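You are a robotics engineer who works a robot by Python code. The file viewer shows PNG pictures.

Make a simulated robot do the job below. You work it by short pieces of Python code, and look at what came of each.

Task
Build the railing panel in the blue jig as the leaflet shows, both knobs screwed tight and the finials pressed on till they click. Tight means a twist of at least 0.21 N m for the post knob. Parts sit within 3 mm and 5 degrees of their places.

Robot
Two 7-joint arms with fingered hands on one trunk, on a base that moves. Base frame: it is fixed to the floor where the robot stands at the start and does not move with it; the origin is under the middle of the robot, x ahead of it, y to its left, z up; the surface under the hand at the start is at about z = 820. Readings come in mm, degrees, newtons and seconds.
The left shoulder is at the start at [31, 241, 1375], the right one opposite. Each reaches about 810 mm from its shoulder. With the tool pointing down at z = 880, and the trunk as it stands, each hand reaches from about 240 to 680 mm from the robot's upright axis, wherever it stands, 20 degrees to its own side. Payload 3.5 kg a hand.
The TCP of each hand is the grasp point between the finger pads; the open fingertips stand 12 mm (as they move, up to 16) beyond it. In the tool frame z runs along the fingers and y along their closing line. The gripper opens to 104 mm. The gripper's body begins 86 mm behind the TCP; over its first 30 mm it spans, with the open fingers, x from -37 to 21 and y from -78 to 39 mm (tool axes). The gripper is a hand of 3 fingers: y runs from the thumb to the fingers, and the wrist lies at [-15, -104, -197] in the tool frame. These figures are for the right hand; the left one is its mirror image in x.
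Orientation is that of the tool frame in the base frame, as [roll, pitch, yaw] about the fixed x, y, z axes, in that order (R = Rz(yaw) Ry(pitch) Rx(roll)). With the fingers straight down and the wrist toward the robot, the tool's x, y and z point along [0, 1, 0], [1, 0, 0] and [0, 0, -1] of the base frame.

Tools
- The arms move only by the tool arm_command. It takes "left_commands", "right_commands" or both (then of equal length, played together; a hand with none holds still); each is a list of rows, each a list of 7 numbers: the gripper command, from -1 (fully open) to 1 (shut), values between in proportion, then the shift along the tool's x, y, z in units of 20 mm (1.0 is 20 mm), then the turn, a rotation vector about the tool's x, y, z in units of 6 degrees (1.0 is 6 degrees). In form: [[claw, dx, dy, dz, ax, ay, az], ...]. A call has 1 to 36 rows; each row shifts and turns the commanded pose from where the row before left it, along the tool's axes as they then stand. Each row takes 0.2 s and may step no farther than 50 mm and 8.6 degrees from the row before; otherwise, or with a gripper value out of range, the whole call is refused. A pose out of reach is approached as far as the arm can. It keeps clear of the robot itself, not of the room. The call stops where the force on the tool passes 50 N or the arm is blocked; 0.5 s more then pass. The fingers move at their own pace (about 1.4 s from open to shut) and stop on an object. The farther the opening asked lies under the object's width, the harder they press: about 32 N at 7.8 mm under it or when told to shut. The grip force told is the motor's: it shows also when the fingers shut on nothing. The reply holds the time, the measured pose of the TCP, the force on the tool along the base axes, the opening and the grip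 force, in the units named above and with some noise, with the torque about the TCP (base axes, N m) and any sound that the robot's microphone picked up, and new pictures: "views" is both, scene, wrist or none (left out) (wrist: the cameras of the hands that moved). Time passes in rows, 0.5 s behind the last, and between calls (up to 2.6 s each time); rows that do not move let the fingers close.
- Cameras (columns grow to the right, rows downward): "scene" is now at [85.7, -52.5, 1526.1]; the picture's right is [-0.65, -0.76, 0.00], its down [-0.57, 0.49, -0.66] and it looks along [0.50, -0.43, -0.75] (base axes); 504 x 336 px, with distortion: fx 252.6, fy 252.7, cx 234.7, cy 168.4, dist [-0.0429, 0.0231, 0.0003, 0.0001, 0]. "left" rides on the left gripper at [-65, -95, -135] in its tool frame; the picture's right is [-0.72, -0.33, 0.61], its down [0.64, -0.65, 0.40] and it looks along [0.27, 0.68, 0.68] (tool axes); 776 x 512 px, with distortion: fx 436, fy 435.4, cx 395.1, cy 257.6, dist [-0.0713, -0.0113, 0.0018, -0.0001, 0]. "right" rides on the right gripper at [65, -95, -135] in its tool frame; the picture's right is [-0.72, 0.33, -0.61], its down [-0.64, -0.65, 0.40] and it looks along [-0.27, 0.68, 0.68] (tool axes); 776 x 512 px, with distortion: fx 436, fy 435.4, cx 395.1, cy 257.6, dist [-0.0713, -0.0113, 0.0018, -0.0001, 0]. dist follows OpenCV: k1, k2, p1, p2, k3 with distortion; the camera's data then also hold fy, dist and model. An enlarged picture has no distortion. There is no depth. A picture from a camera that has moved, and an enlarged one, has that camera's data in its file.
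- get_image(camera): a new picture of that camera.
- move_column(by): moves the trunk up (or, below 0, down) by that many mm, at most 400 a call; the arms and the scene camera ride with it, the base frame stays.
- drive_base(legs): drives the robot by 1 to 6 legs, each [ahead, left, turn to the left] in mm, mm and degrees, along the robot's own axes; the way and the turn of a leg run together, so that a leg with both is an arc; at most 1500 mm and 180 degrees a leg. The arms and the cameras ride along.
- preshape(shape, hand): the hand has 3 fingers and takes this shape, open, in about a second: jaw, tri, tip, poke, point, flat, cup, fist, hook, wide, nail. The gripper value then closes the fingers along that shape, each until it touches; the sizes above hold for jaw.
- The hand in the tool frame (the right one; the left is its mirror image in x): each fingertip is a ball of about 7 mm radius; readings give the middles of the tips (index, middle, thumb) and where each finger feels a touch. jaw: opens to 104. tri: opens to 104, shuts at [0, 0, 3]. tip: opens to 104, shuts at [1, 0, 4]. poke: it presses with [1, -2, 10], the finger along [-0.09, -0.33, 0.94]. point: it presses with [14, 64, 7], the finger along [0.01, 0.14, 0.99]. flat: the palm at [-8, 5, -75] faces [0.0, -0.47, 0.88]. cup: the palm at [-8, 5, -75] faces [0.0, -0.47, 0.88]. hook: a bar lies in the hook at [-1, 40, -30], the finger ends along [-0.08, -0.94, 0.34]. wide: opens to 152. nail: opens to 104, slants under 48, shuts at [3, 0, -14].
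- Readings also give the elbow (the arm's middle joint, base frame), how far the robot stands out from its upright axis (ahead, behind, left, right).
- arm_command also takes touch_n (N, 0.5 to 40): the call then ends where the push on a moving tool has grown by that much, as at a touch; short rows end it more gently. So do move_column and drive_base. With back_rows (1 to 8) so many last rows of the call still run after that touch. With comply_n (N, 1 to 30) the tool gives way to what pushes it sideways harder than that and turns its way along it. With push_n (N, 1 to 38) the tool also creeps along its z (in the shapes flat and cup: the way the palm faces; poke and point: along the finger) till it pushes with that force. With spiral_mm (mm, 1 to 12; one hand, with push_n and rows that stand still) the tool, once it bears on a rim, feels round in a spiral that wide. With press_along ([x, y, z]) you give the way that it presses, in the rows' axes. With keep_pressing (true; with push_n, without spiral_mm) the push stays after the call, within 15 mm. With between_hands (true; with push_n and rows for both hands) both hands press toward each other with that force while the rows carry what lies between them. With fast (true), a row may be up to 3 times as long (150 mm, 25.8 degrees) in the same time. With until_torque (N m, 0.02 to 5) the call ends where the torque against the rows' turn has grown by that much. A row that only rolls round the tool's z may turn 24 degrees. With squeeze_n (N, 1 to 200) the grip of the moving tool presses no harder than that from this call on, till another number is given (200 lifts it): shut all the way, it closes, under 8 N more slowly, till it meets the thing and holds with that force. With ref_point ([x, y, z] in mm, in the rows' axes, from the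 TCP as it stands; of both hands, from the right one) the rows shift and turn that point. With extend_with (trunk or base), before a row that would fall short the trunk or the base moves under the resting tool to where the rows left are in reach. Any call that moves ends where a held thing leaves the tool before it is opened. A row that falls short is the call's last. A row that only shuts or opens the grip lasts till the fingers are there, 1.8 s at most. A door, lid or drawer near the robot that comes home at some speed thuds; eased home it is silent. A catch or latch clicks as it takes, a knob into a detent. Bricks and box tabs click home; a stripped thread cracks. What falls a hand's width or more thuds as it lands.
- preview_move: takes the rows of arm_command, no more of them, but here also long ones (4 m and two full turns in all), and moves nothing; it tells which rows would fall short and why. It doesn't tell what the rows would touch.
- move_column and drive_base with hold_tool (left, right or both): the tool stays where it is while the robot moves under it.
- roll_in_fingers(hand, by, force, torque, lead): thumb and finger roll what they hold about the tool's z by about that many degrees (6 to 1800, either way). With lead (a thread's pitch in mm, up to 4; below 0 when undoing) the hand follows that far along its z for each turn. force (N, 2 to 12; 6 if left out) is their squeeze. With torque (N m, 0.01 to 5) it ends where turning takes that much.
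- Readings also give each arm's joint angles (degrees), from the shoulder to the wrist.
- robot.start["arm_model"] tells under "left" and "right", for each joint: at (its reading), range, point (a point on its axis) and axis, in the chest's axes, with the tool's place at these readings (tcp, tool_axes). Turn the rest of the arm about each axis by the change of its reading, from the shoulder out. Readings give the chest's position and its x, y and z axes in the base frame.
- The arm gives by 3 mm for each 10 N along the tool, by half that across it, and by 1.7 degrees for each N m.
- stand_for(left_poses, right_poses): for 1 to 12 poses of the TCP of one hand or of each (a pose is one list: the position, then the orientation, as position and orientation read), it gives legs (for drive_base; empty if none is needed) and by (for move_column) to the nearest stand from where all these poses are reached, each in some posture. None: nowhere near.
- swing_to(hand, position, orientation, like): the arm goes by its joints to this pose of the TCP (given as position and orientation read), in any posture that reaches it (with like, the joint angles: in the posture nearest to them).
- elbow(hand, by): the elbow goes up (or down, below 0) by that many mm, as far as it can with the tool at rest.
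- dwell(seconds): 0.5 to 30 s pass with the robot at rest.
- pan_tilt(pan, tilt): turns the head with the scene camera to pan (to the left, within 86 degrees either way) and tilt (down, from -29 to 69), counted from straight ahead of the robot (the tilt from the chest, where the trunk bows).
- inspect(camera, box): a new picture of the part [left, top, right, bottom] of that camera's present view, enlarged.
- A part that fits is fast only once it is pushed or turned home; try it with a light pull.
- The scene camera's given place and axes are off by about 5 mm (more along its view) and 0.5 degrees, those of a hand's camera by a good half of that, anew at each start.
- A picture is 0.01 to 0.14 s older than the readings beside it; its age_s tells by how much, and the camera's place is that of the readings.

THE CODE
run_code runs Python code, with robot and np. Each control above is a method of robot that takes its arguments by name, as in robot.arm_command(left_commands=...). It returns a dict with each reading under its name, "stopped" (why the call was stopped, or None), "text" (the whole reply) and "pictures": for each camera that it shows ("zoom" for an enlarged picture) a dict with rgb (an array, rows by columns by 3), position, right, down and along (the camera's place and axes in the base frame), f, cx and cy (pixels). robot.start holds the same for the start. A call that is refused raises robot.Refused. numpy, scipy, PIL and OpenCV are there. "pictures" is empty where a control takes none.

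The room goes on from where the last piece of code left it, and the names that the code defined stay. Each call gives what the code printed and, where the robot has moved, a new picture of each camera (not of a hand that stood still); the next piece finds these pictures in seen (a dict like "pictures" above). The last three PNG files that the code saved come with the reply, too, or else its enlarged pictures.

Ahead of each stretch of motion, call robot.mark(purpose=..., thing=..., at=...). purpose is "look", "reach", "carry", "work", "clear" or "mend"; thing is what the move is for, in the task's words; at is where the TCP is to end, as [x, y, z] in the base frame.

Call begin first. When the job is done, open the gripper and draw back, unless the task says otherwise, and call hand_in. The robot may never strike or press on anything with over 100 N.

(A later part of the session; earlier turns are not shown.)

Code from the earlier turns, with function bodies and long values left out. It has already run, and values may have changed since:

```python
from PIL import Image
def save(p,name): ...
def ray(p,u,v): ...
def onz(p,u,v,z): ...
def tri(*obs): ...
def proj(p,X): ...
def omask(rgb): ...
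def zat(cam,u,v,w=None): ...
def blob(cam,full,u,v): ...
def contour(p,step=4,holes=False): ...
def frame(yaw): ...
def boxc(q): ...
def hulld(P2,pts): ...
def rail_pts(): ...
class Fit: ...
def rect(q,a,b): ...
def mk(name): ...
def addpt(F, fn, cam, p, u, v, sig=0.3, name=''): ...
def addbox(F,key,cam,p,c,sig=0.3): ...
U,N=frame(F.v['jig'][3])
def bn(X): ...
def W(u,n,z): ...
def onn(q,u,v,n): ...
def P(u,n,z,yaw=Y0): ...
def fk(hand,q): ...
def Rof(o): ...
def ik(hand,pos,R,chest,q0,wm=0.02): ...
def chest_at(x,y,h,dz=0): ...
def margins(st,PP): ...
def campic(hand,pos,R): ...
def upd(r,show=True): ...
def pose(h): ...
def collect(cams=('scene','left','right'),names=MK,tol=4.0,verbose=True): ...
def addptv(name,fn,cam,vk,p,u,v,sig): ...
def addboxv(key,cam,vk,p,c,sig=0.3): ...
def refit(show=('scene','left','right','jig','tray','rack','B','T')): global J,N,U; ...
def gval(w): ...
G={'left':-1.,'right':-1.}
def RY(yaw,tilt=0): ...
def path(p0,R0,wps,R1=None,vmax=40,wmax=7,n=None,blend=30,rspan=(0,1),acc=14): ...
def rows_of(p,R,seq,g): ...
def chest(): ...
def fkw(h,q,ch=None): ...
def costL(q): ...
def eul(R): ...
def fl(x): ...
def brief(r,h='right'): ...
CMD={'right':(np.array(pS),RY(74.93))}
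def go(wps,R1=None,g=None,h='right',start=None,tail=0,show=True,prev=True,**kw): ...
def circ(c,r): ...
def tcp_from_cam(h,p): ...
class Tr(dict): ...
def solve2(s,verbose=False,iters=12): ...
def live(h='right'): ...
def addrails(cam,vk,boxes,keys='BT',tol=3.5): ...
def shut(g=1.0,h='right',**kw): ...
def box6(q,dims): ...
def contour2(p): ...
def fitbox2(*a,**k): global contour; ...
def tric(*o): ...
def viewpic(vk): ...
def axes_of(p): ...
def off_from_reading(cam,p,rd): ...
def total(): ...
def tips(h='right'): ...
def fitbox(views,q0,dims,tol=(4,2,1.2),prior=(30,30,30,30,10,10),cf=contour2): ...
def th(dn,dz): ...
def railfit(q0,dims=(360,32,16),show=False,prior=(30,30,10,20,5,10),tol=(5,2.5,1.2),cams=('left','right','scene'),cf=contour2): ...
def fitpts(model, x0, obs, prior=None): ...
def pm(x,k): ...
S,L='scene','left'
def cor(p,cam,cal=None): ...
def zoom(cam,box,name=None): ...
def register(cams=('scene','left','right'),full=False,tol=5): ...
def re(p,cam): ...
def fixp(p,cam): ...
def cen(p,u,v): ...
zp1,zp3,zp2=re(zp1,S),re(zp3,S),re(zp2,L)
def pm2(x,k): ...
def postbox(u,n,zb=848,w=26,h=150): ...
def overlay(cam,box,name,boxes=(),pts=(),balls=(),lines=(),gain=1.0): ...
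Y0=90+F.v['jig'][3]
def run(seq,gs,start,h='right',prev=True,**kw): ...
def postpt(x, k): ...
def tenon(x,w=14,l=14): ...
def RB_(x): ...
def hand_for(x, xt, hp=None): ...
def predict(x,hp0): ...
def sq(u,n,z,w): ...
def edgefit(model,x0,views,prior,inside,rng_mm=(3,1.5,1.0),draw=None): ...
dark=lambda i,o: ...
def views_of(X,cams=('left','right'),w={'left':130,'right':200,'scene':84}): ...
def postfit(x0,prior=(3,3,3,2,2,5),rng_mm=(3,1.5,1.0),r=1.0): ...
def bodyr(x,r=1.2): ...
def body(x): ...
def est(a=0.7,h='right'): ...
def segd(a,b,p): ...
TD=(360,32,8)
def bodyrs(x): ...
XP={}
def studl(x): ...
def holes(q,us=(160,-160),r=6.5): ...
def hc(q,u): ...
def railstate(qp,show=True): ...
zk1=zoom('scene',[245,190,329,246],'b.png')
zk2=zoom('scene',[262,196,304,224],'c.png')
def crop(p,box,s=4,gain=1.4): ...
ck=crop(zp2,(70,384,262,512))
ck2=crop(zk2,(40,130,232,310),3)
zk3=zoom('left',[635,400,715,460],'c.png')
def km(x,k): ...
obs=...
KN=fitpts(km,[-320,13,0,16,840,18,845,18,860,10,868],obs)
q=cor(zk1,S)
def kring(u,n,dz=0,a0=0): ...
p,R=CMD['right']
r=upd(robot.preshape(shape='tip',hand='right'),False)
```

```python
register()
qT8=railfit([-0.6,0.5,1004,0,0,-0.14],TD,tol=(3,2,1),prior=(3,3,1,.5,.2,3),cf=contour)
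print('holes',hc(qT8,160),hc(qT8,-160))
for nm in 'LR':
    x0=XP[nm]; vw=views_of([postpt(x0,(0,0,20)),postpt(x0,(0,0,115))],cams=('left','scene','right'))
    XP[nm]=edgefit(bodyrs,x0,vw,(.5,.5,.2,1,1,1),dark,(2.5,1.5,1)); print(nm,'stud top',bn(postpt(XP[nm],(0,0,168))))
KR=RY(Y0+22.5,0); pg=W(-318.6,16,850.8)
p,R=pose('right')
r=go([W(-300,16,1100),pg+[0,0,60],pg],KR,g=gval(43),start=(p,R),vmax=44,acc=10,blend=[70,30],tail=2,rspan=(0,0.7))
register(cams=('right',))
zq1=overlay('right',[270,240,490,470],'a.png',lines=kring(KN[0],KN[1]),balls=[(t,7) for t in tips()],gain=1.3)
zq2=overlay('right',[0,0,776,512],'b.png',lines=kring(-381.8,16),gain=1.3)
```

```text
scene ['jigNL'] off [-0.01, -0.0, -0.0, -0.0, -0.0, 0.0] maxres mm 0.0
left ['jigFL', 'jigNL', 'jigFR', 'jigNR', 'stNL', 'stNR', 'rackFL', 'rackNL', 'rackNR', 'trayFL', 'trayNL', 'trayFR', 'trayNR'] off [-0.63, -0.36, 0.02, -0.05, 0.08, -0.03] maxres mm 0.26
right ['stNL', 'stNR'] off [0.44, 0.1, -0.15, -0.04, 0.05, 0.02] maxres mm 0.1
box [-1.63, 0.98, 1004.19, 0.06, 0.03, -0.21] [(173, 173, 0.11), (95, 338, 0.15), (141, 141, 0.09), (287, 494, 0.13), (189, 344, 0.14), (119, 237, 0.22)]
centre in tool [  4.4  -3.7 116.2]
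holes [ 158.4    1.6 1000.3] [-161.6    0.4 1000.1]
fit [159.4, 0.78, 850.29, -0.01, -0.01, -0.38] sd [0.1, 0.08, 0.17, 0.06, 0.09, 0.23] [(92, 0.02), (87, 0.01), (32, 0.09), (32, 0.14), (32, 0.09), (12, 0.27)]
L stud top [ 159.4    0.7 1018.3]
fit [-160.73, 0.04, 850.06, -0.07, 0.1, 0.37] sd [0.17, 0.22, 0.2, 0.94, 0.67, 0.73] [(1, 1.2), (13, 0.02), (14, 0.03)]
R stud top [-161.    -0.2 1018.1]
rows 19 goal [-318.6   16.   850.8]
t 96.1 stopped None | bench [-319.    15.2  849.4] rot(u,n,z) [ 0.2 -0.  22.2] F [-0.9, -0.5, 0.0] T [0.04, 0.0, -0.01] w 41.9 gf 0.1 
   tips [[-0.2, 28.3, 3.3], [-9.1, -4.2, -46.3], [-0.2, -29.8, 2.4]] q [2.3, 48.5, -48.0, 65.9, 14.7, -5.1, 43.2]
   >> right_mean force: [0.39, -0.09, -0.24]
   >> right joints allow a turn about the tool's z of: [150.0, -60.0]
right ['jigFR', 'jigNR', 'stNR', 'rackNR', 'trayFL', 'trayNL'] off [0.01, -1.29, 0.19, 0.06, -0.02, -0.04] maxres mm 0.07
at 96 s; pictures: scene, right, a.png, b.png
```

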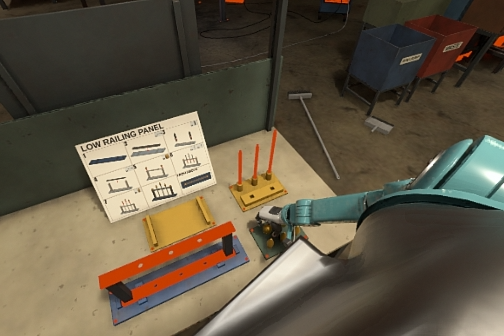

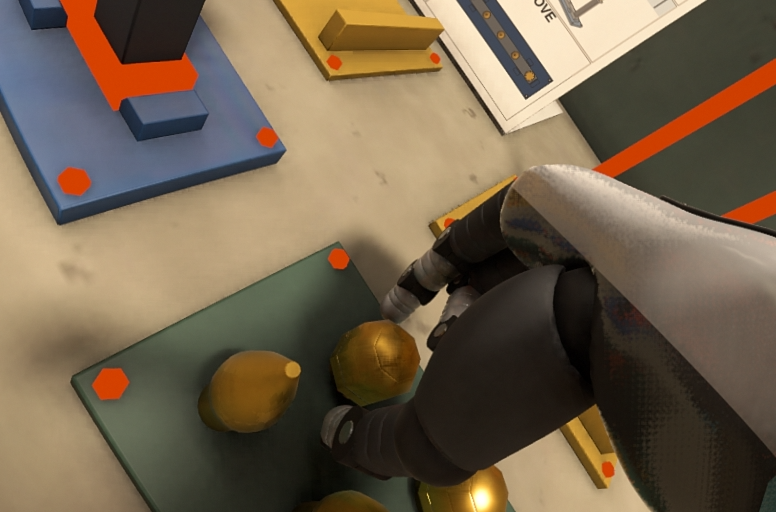

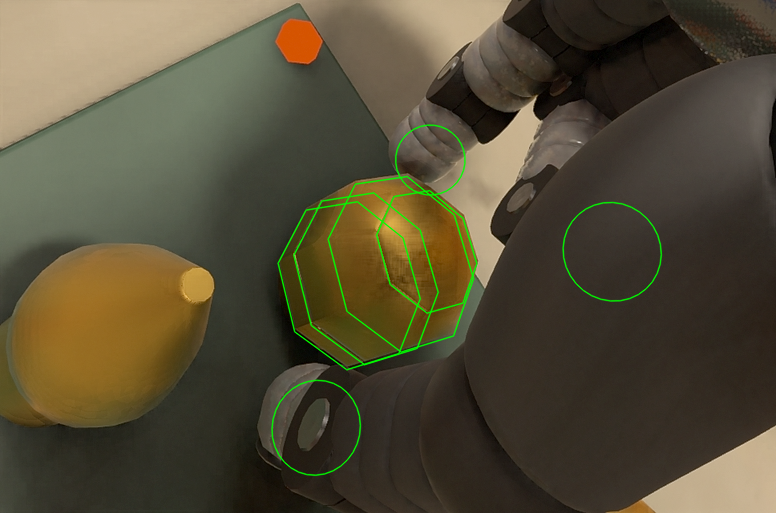

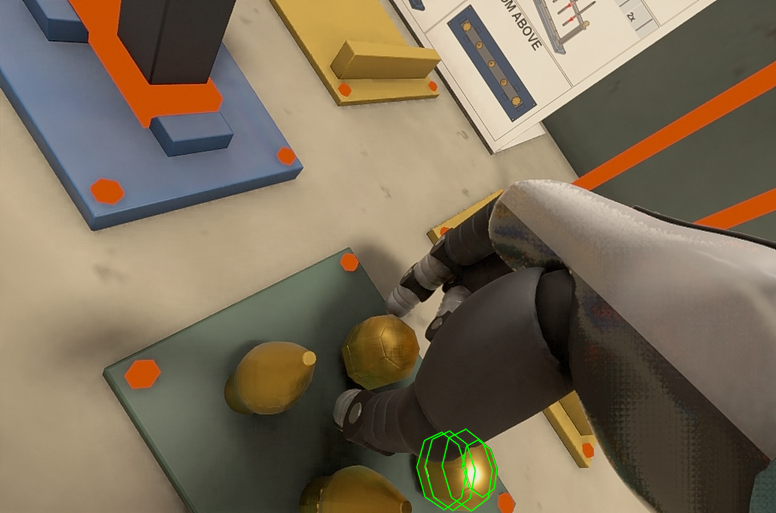

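```python
shut(1.0,squeeze_n=10)
hp0=pose('right'); xk=np.array([-318.6,16,829.6,0,0,0]); p,R=hp0
pt,Rt=hand_for(xk,[159.4,0.7,1025,0,0,0])
robot.mark(purpose='carry',thing='post knob',at=fl(pt-[0,0,8]))
r=go([p+[0,0,225],pt+[0,0,30],pt],KR,start=est(0.7),vmax=40,acc=8,blend=[80,25],tail=2)
xk2=predict(xk,hp0); print(xk2)
register(cams=('left','right'))
def knobpts(x,rings=(0,1,2,3)):
    return np.array([W(*x[:3])+RB_(x)@np.array([KN[3+2*i]*np.sin(a),KN[3+2*i]*np.cos(a),KN[4+2*i]-829.6]) for i in rings for a in np.radians(np.arange(8)*45)])
def knobl(x): P_=knobpts(x).reshape(4,8,3); return [np.r_[c,c[:1]] for c in P_]+[[W(*x[:3])+RB_(x)@np.array([12*np.sin(a),12*np.cos(a),0]) for a in np.linspace(0,2*np.pi,25)]]
zq1=overlay('right',[270,260,490,470],'a.png',lines=knobl(xk2)+studl(XP['L']),balls=[(t,7) for t in tips()],gain=1.3)
zq2=overlay('left',[490,265,590,335],'b.png',lines=knobl(xk2)+studl(XP['L']),gain=1.3)
```

```text
t 97.7 stopped None | bench [-317.5   17.5  850.2] rot(u,n,z) [ 0.1 -0.  22.2] F [2.2, 0.4, -0.3] T [0.04, 0.0, 0.02] w 22.9 gf 9.7 
   tips [[-0.2, 18.4, 4.0], [-8.8, -4.4, -52.2], [0.0, -22.2, 3.4]] q [2.3, 48.4, -47.9, 65.9, 14.7, -5.1, 43.2]
   >> right_mean force: [0.61, 0.38, 0.06]
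   >> right_touch: [[-0.7, 12.7, 4.4], -, [0.3, -16.0, 3.2]]
   >> right joints allow a turn about the tool's z of: [150.0, -60.0]
rows 25 goal [ 160.5    2.2 1045.6]
t 102.8 stopped None | bench [ 160.3   -1.4 1047.4] rot(u,n,z) [-0.1  0.3 22.6] F [-0.1, 0.0, -1.0] T [0.02, 0.07, 0.02] w 21.7 gf 9.5 
   tips [[-0.3, 16.9, 4.1], [-8.0, -2.7, -58.8], [0.0, -22.2, 3.4]] q [27.3, -1.7, -58.2, 83.9, -7.0, -76.0, 52.9]
   >> right_mean force: [0.03, 0.16, -1.42]
   >> right_touch: [[0.3, 13.0, 4.1], -, [0.0, -15.8, 3.6]]
   >> right joints allow a turn about the tool's z of: [10.0, -120.0]
[ 159.3   -2.8 1026.8   -0.2    0.4    0.4]
left ['jigFL', 'jigNL', 'stNL', 'stNR', 'rackFL', 'rackNL', 'rackNR', 'trayFR'] off [-0.64, -0.34, -0.18, -0.05, 0.07, -0.03] maxres mm 0.25
right ['jigFL', 'jigNL'] off [0.06, -0.17, 0.08, 0.03, 0.0, -0.01] maxres mm 0.1
at 103 s; pictures: scene, right, a.png, b.png
```

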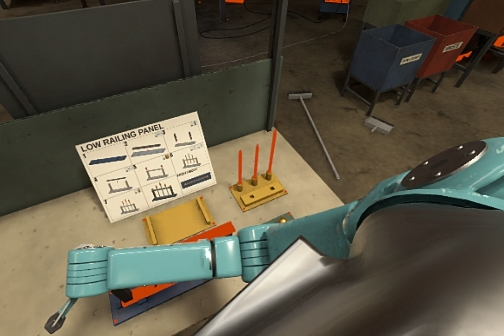

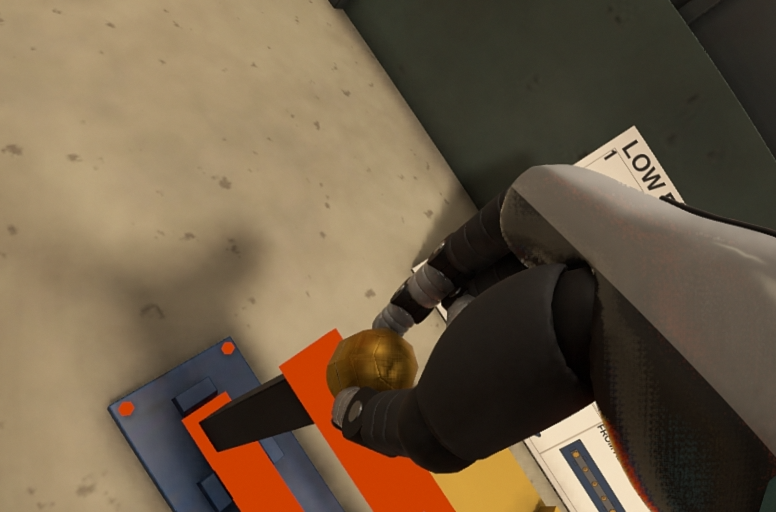

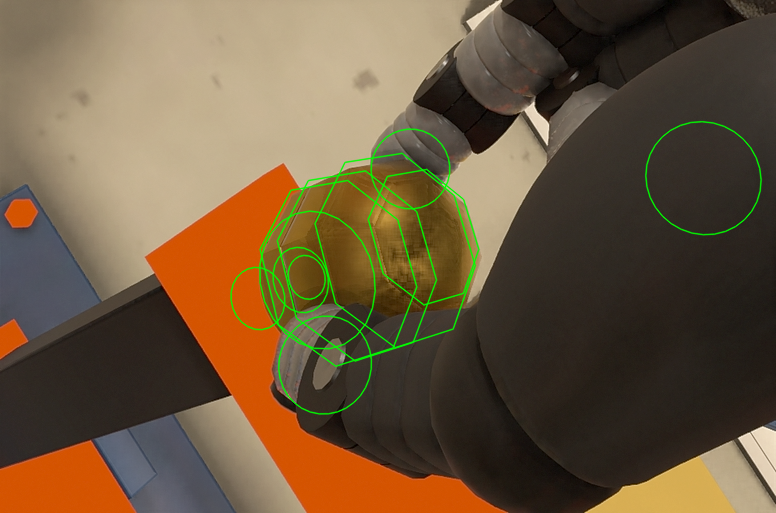

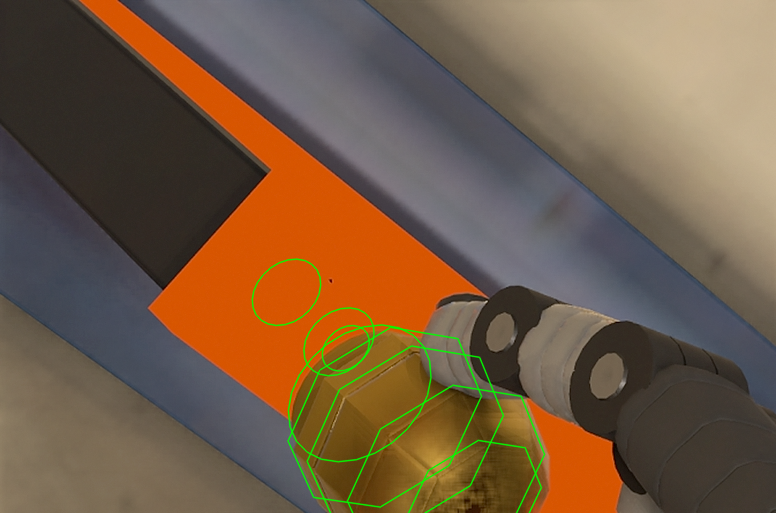

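```python
def knobhull(x):
    col=np.array([W(*x[:3])+RB_(x)@np.array([11*np.sin(a),11*np.cos(a),0]) for a in np.linspace(0,2*np.pi,16,endpoint=False)])
    return np.r_[knobpts(x),col,[W(*x[:3])+RB_(x)@np.array([0,0,34])]]
def isgold(c): return c[0]>35 and 0.5<c[1]/c[0]<0.92 and c[2]/c[0]<0.42
def isbg(c): return (c[1]/max(c[0],1)<0.45) or (c[0]>110 and c[2]/c[0]>0.55) or c[2]>c[0]
gold=lambda i,o: isgold(i) and isbg(o)
def knobfit(x0,prior=(3,3,2,3,3,5),rng_mm=(2.5,1.5,1),show=True):
    vw=views_of([W(*x0[:3])+[0,0,15]],w={'left':110,'right':160})
    x=edgefit(knobhull,x0,vw,prior,gold,rng_mm)
    p,R=pose('right'); print('band centre in tool',R.T@(W(*x[:3])+RB_(x)@np.array([0,0,16])-p))
    if show:
        overlay('right',[290,280,470,440],'a.png',lines=knobl(x),gain=1.3)
        u,v=proj(cor(fixp(robot.get_image(camera='left')['pictures']['left'],'left'),'left'),W(*x[:3])+[0,0,10])[0]
        overlay('left',[u-50,v-33,u+50,v+33],'b.png',lines=knobl(x),gain=1.3)
    return x
xk3=knobfit(xk2)
```

```text
fit [158.8, -3.37, 1026.2, 1.99, 2.42, 0.89] sd [0.35, 0.41, 0.3, 1.72, 1.11, 1.7] [(43, 0.15), (57, 0.07)]
band centre in tool [-1.4 -2.1  5.2]
at 103 s; pictures: a.png, b.png
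```

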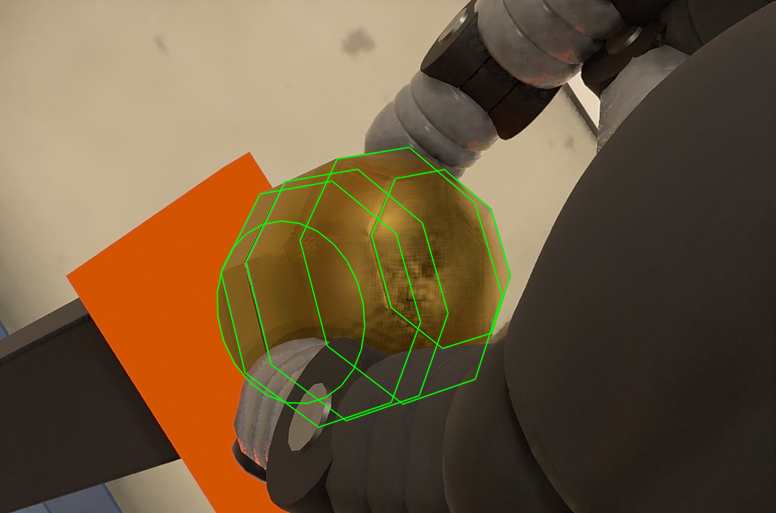

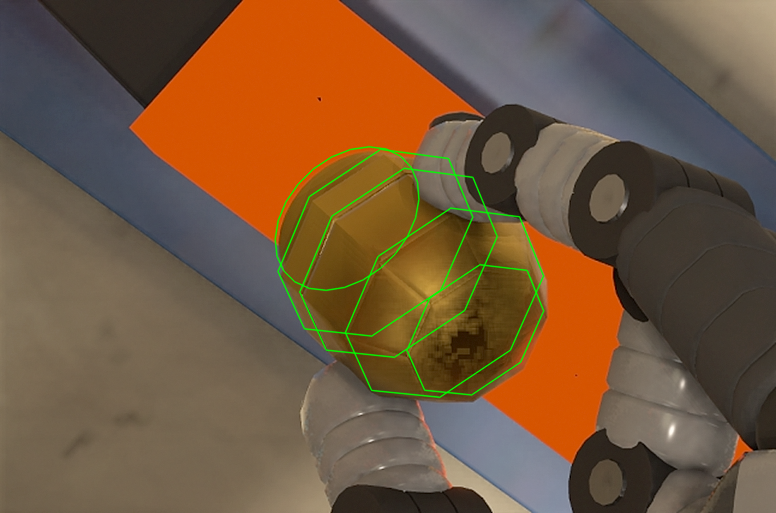

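```python
hp0=pose('right'); p,R=hp0; d=U*0.5+N*3.5
robot.mark(purpose='carry',thing='post knob',at=fl(p+d-[0,0,10]))
seq=[(p+d*0.6-[0,0,1.5],R),(p+d-[0,0,4],R)]+[(p+d-[0,0,z],R) for z in (6,8,10,12,14,16,18)]
r=run(seq,1.0,hp0,prev=False,touch_n=3.5)
xk2=predict(xk3,hp0); print(xk2)
register(cams=('left','right')); xk4=knobfit(xk2)
```

```text
rows 9 goal [ 160.8    2.1 1029.4]
t 105.2 stopped stopped in row 9 (right hand): the force on the tool changed by as much as was asked; the commanded pose now lies on the row's line, as far along as the tool got | bench [ 159.9    2.7 1033.9] rot(u,n,z) [-0.1  0.3 22.6] F [-1.0, -0.3, 0.6] T [-0.02, -0.03, -0.02] w 21.6 gf 10.2 
   tips [[-0.3, 16.9, 4.1], [-8.0, -2.7, -58.8], [0.0, -22.2, 3.4]] q [27.2, -2.0, -58.1, 80.8, -7.4, -73.1, 53.2]
   >> right_touch: [[0.4, 13.4, 4.2], -, [-0.4, -16.1, 3.2]]
   >> right joints allow a turn about the tool's z of: [10.0, -110.0]
   >> stopped in row 9 (right hand): the force on the tool changed by as much as was asked; the commanded pose now lies on the row's line, as far along as the tool got
[ 158.4    0.7 1012.7    2.     2.4    0.9]
left ['jigFL', 'jigNL', 'stNL', 'stNR', 'rackFL', 'rackNL', 'rackNR', 'trayFL', 'trayFR'] off [-0.65, -0.33, -0.12, -0.05, 0.07, -0.03] maxres mm 0.26
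right ['jigFL', 'jigNL'] off [-0.06, -0.48, -0.03, 0.02, -0.0, 0.02] maxres mm 0.06
fit [158.24, 0.48, 1013.67, 1.4, 0.96, 1.27] sd [0.39, 0.52, 0.32, 1.91, 1.3, 1.7] [(26, 0.16), (45, 0.05)]
band centre in tool [-1.1 -2.4  4.2]
at 105 s; pictures: scene, right, a.png, b.png
```

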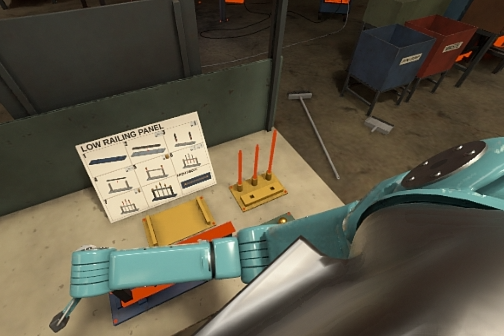

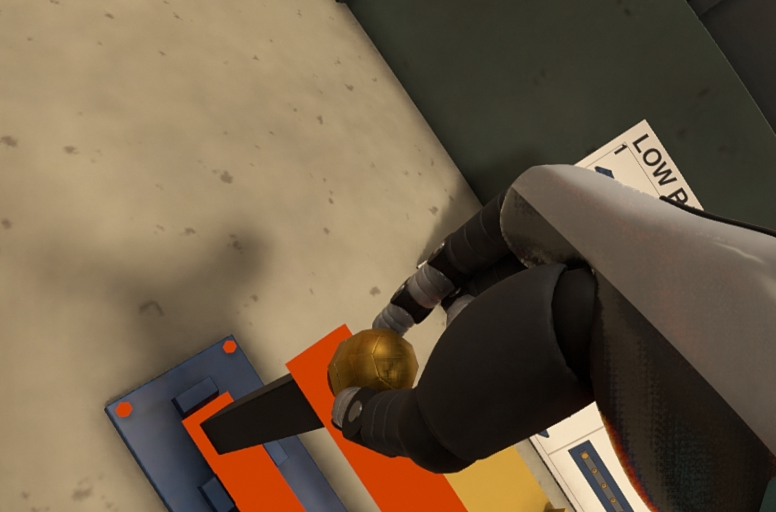

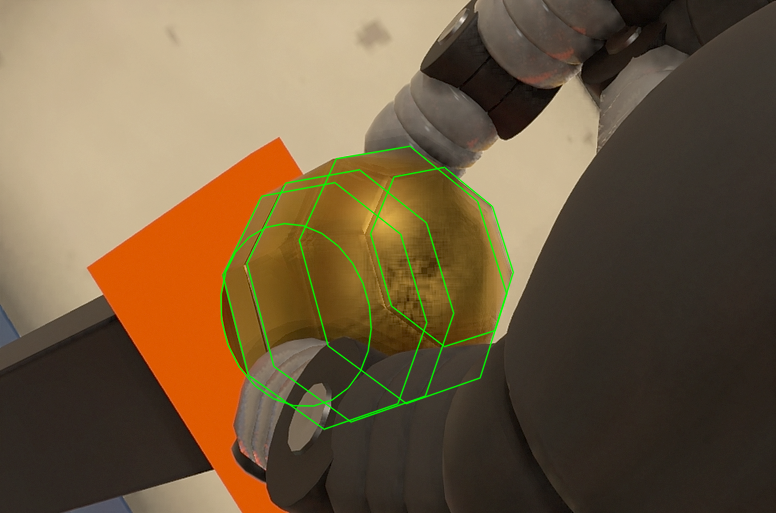

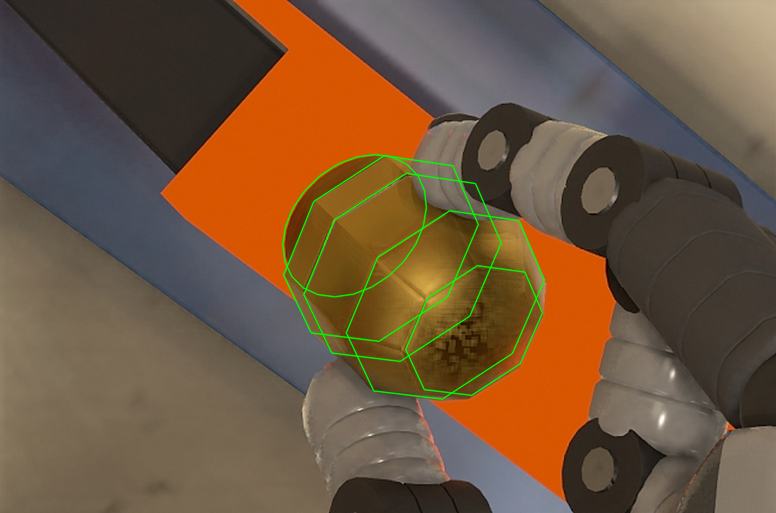

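```python
robot.mark(purpose='work',thing='post knob',at=fl(pose('right')[0]-[0,0,5]))
r=upd(robot.roll_in_fingers(hand='right',by=400,force=6,torque=0.28,lead=1.75),False); brief(r)
register(cams=('left','right')); xk5=knobfit(xk4-[0,0,1.5,0,0,0],prior=(1,1,3,1,1,20))
```

```text
t 127.6 stopped None | bench [ 158.4    2.9 1032.5] rot(u,n,z) [-0.  -0.1 22.6] F [-0.5, -0.7, 0.1] T [0.0, 0.02, 0.02] w 26.8 gf 0.0 
   tips [[6.9, 20.9, 4.6], [-7.8, -2.7, -51.4], [-7.6, -24.4, 4.4]] q [27.2, -2.1, -58.1, 80.5, -7.2, -73.2, 53.0]
   >> fingers rolled: 399.0
   >> strokes: 11
left ['jigFL', 'jigNL', 'stNL', 'stNR', 'rackFL', 'rackNL', 'rackNR', 'trayFL', 'trayFR'] off [-0.55, -0.32, -0.11, -0.05, 0.07, -0.03] maxres mm 0.24
right ['jigFL', 'jigNL'] off [-0.37, -0.6, -0.1, 0.03, -0.03, 0.02] maxres mm 0.04
fit [159.2, 0.42, 1011.69, 1.1, 0.58, -12.47] sd [0.21, 0.28, 0.21, 0.86, 0.8, 1.34] [(32, 0.06), (44, 0.04)]
band centre in tool [ 1.4 -1.9  4.8]
at 128 s; pictures: scene, right, a.png, b.png
```

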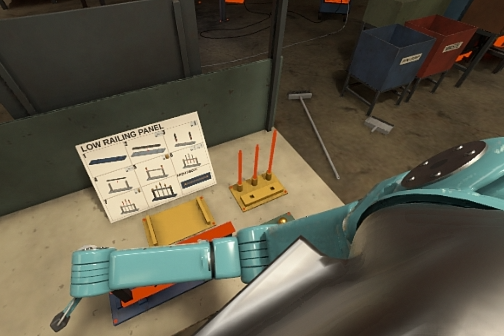

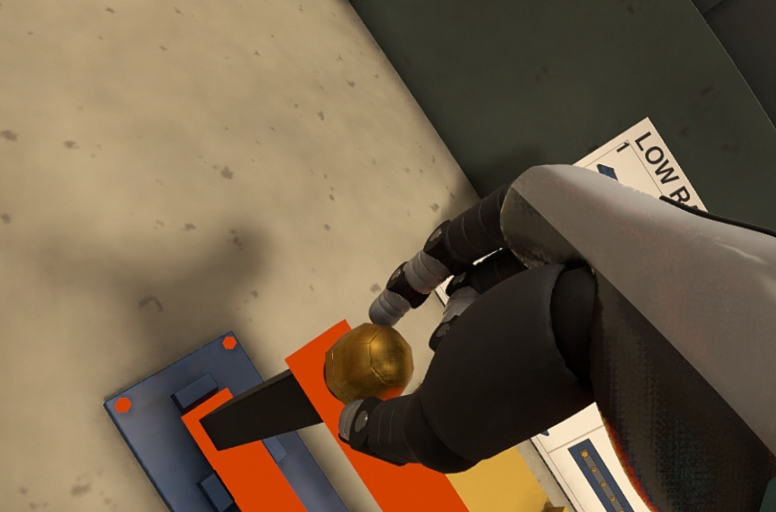

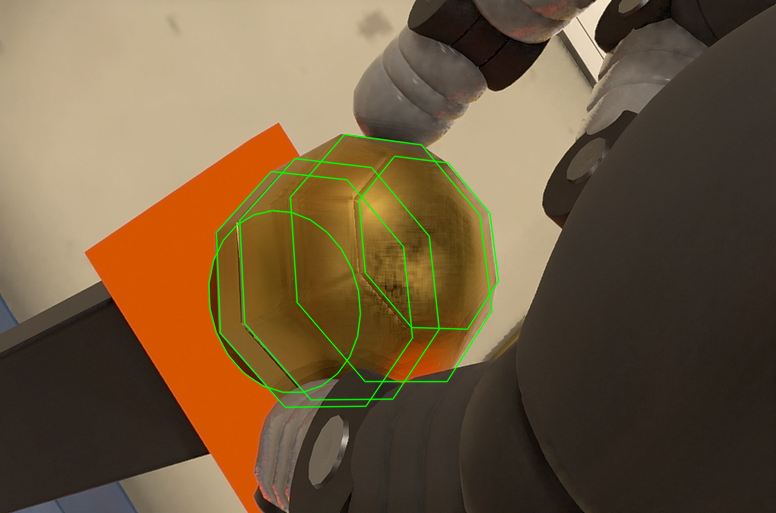

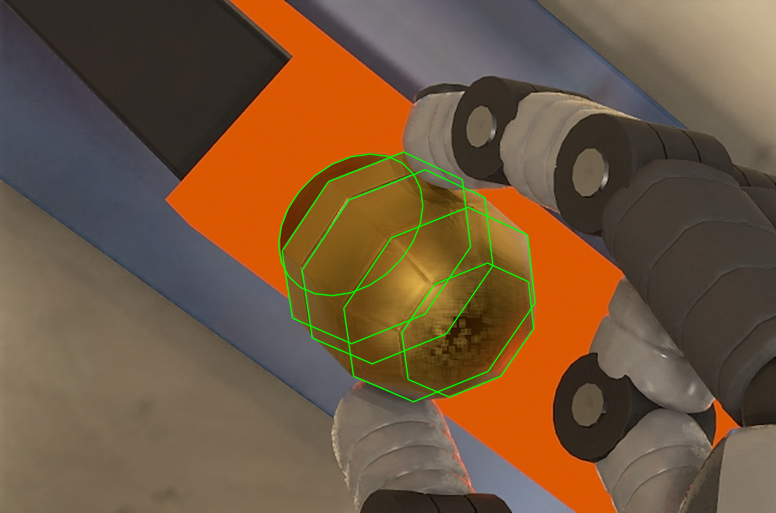

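```python
r=upd(robot.roll_in_fingers(hand='right',by=1050,force=6,torque=0.3,lead=1.75),False); brief(r)
register(cams=('left','right')); xk5=knobfit([159.3,0.6,1008.5,0,0,0],prior=(1,1,3,1,1,25))
```

```text
t 216.9 stopped None | bench [ 151.9   -2.3 1029.6] rot(u,n,z) [ 0.2  1.1 79.8] F [0.9, 0.3, 1.1] T [0.01, -0.01, 0.02] w 54.6 gf 0.1 
   tips [[0.5, 33.4, 3.4], [-9.5, -3.3, -48.1], [0.3, -33.7, 3.1]] q [75.3, 8.7, -121.7, 76.7, 63.4, -17.9, 25.5]
   >> right_mean force: [-0.17, 0.36, -0.01]
   >> fingers rolled: 879.0
   >> strokes: 21
left ['jigFL', 'jigNL', 'jigFR', 'stNL', 'stNR', 'rackFL', 'rackNL', 'rackNR', 'trayFL', 'trayFR'] off [-0.5, -0.26, -0.24, -0.04, 0.06, -0.02] maxres mm 0.68
right ['jigNL'] off [0.24, -1.65, 0.22, 0.06, 0.03, 0.02] maxres mm 0.07
fit [159.17, 0.61, 1008.82, 0.0, -0.02, -0.41] sd [0.26, 0.2, 0.18, 0.74, 0.81, 1.25] [(25, 0.04), (61, 0.03)]
band centre in tool [-1.6  7.6  4.8]
at 217 s; pictures: scene, right, a.png, b.png
```

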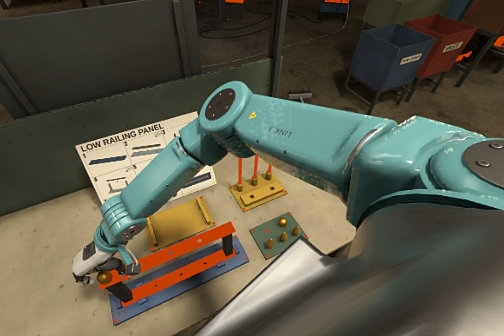

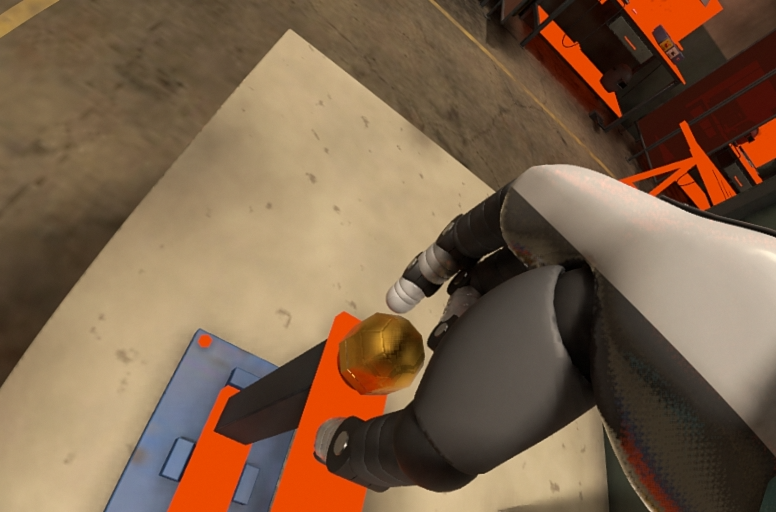

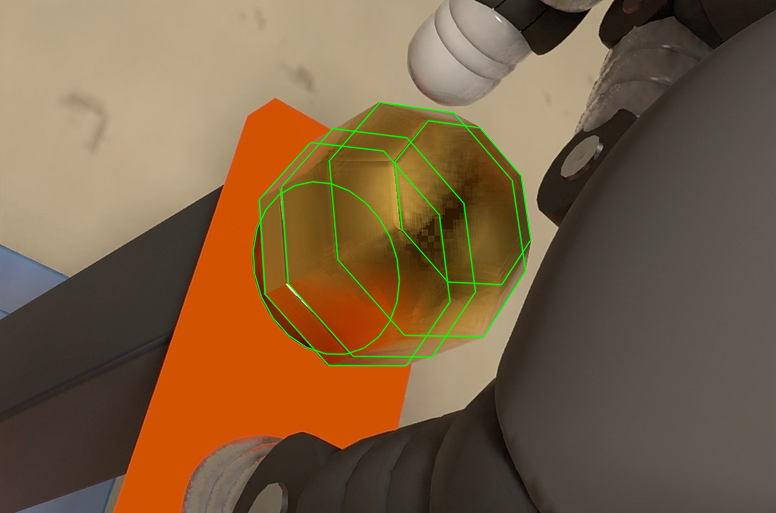

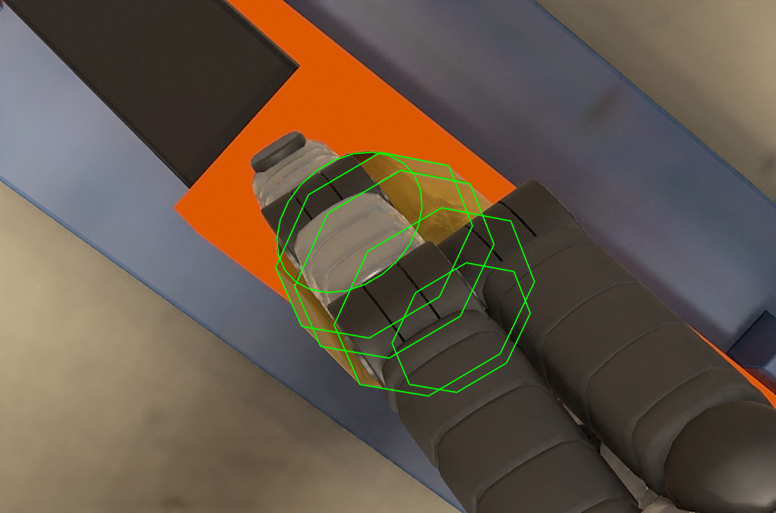

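```python
print(r['text']); print({k:v for k,v in r.items() if k not in('text','pictures') and not k.startswith(('left_','right_'))})
```

```text
time_s: 216.9
left_position: [519.2, 244.0, 1248.2]
left_orientation: [-108.0, 9.7, 159.7]
left_force: [0.3, 0.2, -0.3]
left_mean force: [-0.03, -0.02, 0.27]
left_torque: [-0.03, 0.01, 0.02]
left_width: 103.8
left_gripper_force: 0.0
left_shape: jaw
left_fingertips: [[-6.2, 57.1, 3.6], [11.1, 59.1, 3.2], [0.1, -59.0, 1.5]]
left_joint angles: [60.3, 51.8, -51.6, 62.0, -76.3, 94.6, -107.5]
left_elbow: [252.3, 395.8, 1398.0]
right_position: [468.9, -18.4, 1029.6]
right_orientation: [179.5, -0.9, 155.0]
right_force: [0.9, 0.3, 1.1]
right_mean force: [-0.17, 0.36, -0.01]
right_torque: [0.01, -0.01, 0.02]
right_width: 54.6
right_gripper_force: 0.1
right_shape: tip
right_fingertips: [[0.5, 33.4, 3.4], [-9.5, -3.3, -48.1], [0.3, -33.7, 3.1]]
right_joint angles: [75.3, 8.7, -121.7, 76.7, 63.4, -17.9, 25.5]
right_elbow: [353.7, -331.9, 1388.9]
trunk travel left (down, up): [-580.0, 174.0]
robot x, y, heading: [47.6, -69.3, 0.0]
stands out: [567.0, 240.0, 542.0, 336.0]
chest position: [49.0, -68.8, 1485.7]
chest axes: [[1.0, 0.001, -0.0076], [-0.001, 1.0, 0.0], [0.0076, 0.0, 1.0]]
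head pan, tilt: [-40.8, 48.9]
fingers rolled: 879.0
strokes: 21
{'stopped': None, 'time_s': 216.9, 'trunk travel left (down, up)': [-580.0, 174.0], 'robot x, y, heading': [47.6, -69.3, 0.0], 'stands out': [567.0, 240.0, 542.0, 336.0], 'chest position': [49.0, -68.8, 1485.7], 'chest axes': [[1.0, 0.001, -0.0076], [-0.001, 1.0, 0.0], [0.0076, 0.0, 1.0]], 'head pan, tilt': [-40.8, 48.9], 'fingers rolled': 879.0, 'strokes': 21}
at 217 s; pictures: none, as the robot has not moved
```

```python
hp0=pose('right'); R1=RY(Y0+67.1,0); p1=W(159.3,0.6,1029.5)+R1[:,1]*1.0
robot.mark(purpose='work',thing='post knob',at=fl(p1))
r=go([p1],R1,g=gval(40),start=hp0,vmax=5,acc=3,wmax=5,tail=1)
shut(1.0,squeeze_n=30)
rows=[[1,0,0,0,0,0,0.5]]*20
print(robot.preview_move(right_commands=rows)['text'])
r=upd(robot.arm_command(right_commands=rows,until_torque=0.27),False); brief(r)
register(cams=('left','right')); xk5=knobfit([159.3,0.6,1008.5,0,0,-5],prior=(1,1,3,1,1,25))
```

```text
rows 5 goal [ 160.2    1.  1029.5]
t 218.0 stopped None | bench [ 160.5    0.5 1029.4] rot(u,n,z) [ 0.2  0.1 67.4] F [-0.2, 0.8, 0.8] T [0.0, 0.02, -0.01] w 38.7 gf 0.1 
   tips [[-0.7, 26.8, 4.5], [-7.7, -3.3, -47.9], [-0.5, -27.8, 3.1]] q [67.7, 10.3, -110.1, 79.1, 42.2, -32.4, 45.0]
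   >> right joints allow a turn about the tool's z of: [100.0, -10.0]
t 219.6 stopped None | bench [ 160.4    0.7 1029.1] rot(u,n,z) [-0.   0.  67.4] F [-0.3, -1.0, 0.7] T [-0.02, 0.04, -0.03] w 20.8 gf 29.9 
   tips [[0.8, 17.3, 3.6], [-8.1, -3.2, -53.9], [0.2, -20.2, 3.2]] q [67.7, 10.3, -110.1, 79.1, 42.0, -32.3, 45.0]
   >> right_mean force: [0.14, -0.23, 0.18]
   >> right_touch: [[1.3, 14.6, 3.7], -, [0.6, -14.8, 3.1]]
   >> right joints allow a turn about the tool's z of: [100.0, -10.0]
every row is in reach
right fingertips at the last pose, as now bent (base frame): [[491.0, -12.0, 1025.0], [470.0, -18.0, 1084.0], [454.0, -8.0, 1027.0]]
t 221.8 stopped stopped in row 7 (right hand): the torque grew by the amount asked; the commanded pose is now the measured one | bench [ 161.5    0.7 1029.4] rot(u,n,z) [ 0.2  0.1 48.7] F [0.5, 1.2, -0.4] T [0.05, 0.03, 0.36] w 19.6 gf 30.4 
   tips [[2.0, 16.6, 4.2], [-7.7, -2.6, -57.2], [-5.8, -19.4, 2.1]] q [61.7, 9.5, -103.3, 82.0, 27.2, -48.7, 65.9]
   >> right_touch: [[1.0, 14.3, 4.7], -, [-4.4, -16.1, 2.8]]
   >> right joints allow a turn about the tool's z of: [80.0, -30.0]
   >> stopped in row 7 (right hand): the torque grew by the amount asked; the commanded pose is now the measured one
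left ['jigFL', 'jigNL', 'stNL', 'stNR', 'rackFL', 'rackNL', 'rackNR', 'trayFL', 'trayFR'] off [-0.81, -0.28, -0.15, -0.05, 0.06, -0.03] maxres mm 0.23
right ['jigFL', 'jigNL'] off [-0.02, -0.88, 0.16, 0.05, 0.0, 0.02] maxres mm 0.03
fit [159.47, 1.97, 1008.58, 0.37, -0.02, -1.94] sd [0.21, 0.28, 0.25, 0.83, 0.82, 1.43] [(15, 0.1), (39, 0.02)]
band centre in tool [-2.4 -0.6  4.8]
at 222 s; pictures: scene, right, a.png, b.png
```

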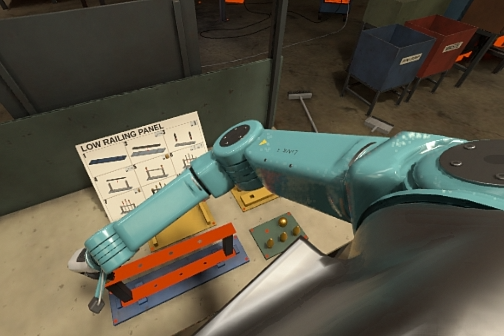

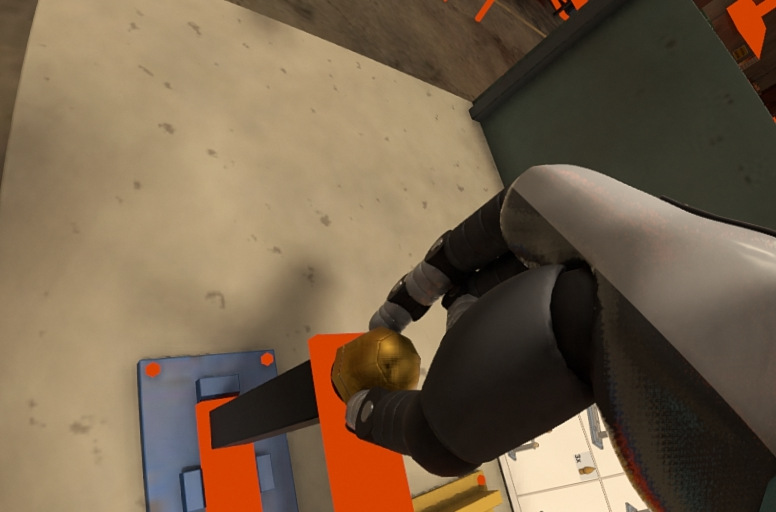

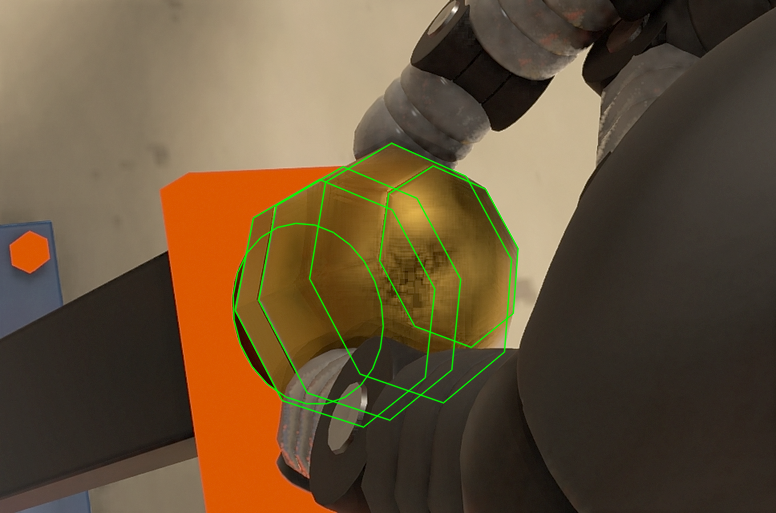

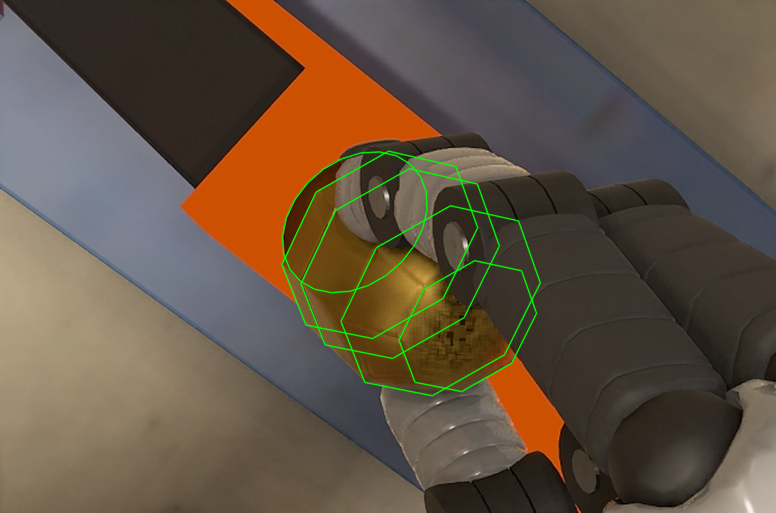

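```python
p,R=pose('right')
robot.mark(purpose='clear',thing='post knob',at=fl(p+[0,0,45]))
R1=RY(Y0+52,0)
r=run([(p,R1),(p,R1),(p+[0,0,4],R1)],gval(48),(p,R),prev=False)
KR2=RY(Y0-22.5,0); pg=W(-381.8,16.1,851)
robot.mark(purpose='reach',thing='post knob',at=fl(pg))
p,R=est(0.7)
r=go([p+[0,0,50],W(-340,20,1085),pg+[0,0,70],pg],KR2,g=lambda n:[gval(48)]*4+[gval(43)]*(n-4),start=(p,R),vmax=44,acc=10,blend=[25,70,30],tail=2,rspan=(0.04,0.8))
register(cams=('right','left'))
xk=knobfit([-381.8,16,829.6,0,0,0],prior=(3,3,.3,.2,.2,5))
```

```text
rows 3 goal [ 161.5    0.7 1033.4]
t 223.2 stopped None | bench [ 160.7    1.2 1033.1] rot(u,n,z) [-0.1 -0.2 51.7] F [0.4, 0.5, 0.3] T [-0.01, -0.01, 0.02] w 45.5 gf 0.1 
   tips [[0.7, 31.2, 4.1], [-9.5, -2.6, -52.5], [-1.0, -33.7, 2.4]] q [62.8, 10.2, -103.9, 82.7, 28.7, -47.0, 63.0]
   >> right joints allow a turn about the tool's z of: [80.0, -30.0]
rows 24 goal [-381.8   16.1  851. ]
t 228.2 stopped None | bench [-383.    14.6  852.6] rot(u,n,z) [  0.1  -0.1 -22.7] F [-0.1, -0.7, 0.8] T [-0.02, 0.01, 0.02] w 43.4 gf 0.0 
   tips [[0.5, 28.0, 4.5], [-9.1, -3.2, -47.3], [0.0, -29.2, 2.9]] q [32.1, 54.3, -103.8, 71.4, -10.3, -39.7, 140.8]
   >> right_mean force: [-0.12, 0.39, -0.08]
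   >> right joints allow a turn about the tool's z of: [100.0, -30.0]
right ['rackNL', 'trayFL'] off [0.33, 0.5, 0.02, -0.01, 0.02, -0.0] maxres mm 0.1
left ['jigFL', 'jigNL', 'jigFR', 'jigNR', 'stNL', 'stNR', 'rackFL', 'rackNL', 'rackNR', 'trayFL', 'trayNL', 'trayNR'] off [-0.67, -0.34, 0.01, -0.04, 0.07, -0.04] maxres mm 0.27
fit [-382.92, 15.93, 829.63, -0.0, 0.0, -0.1] sd [0.72, 0.64, 0.3, 0.2, 0.2, 4.56] [(6, 0.03), (1, 0.57)]
band centre in tool [0.6 1.2 7. ]
at 228 s; pictures: scene, right, a.png, b.png
```

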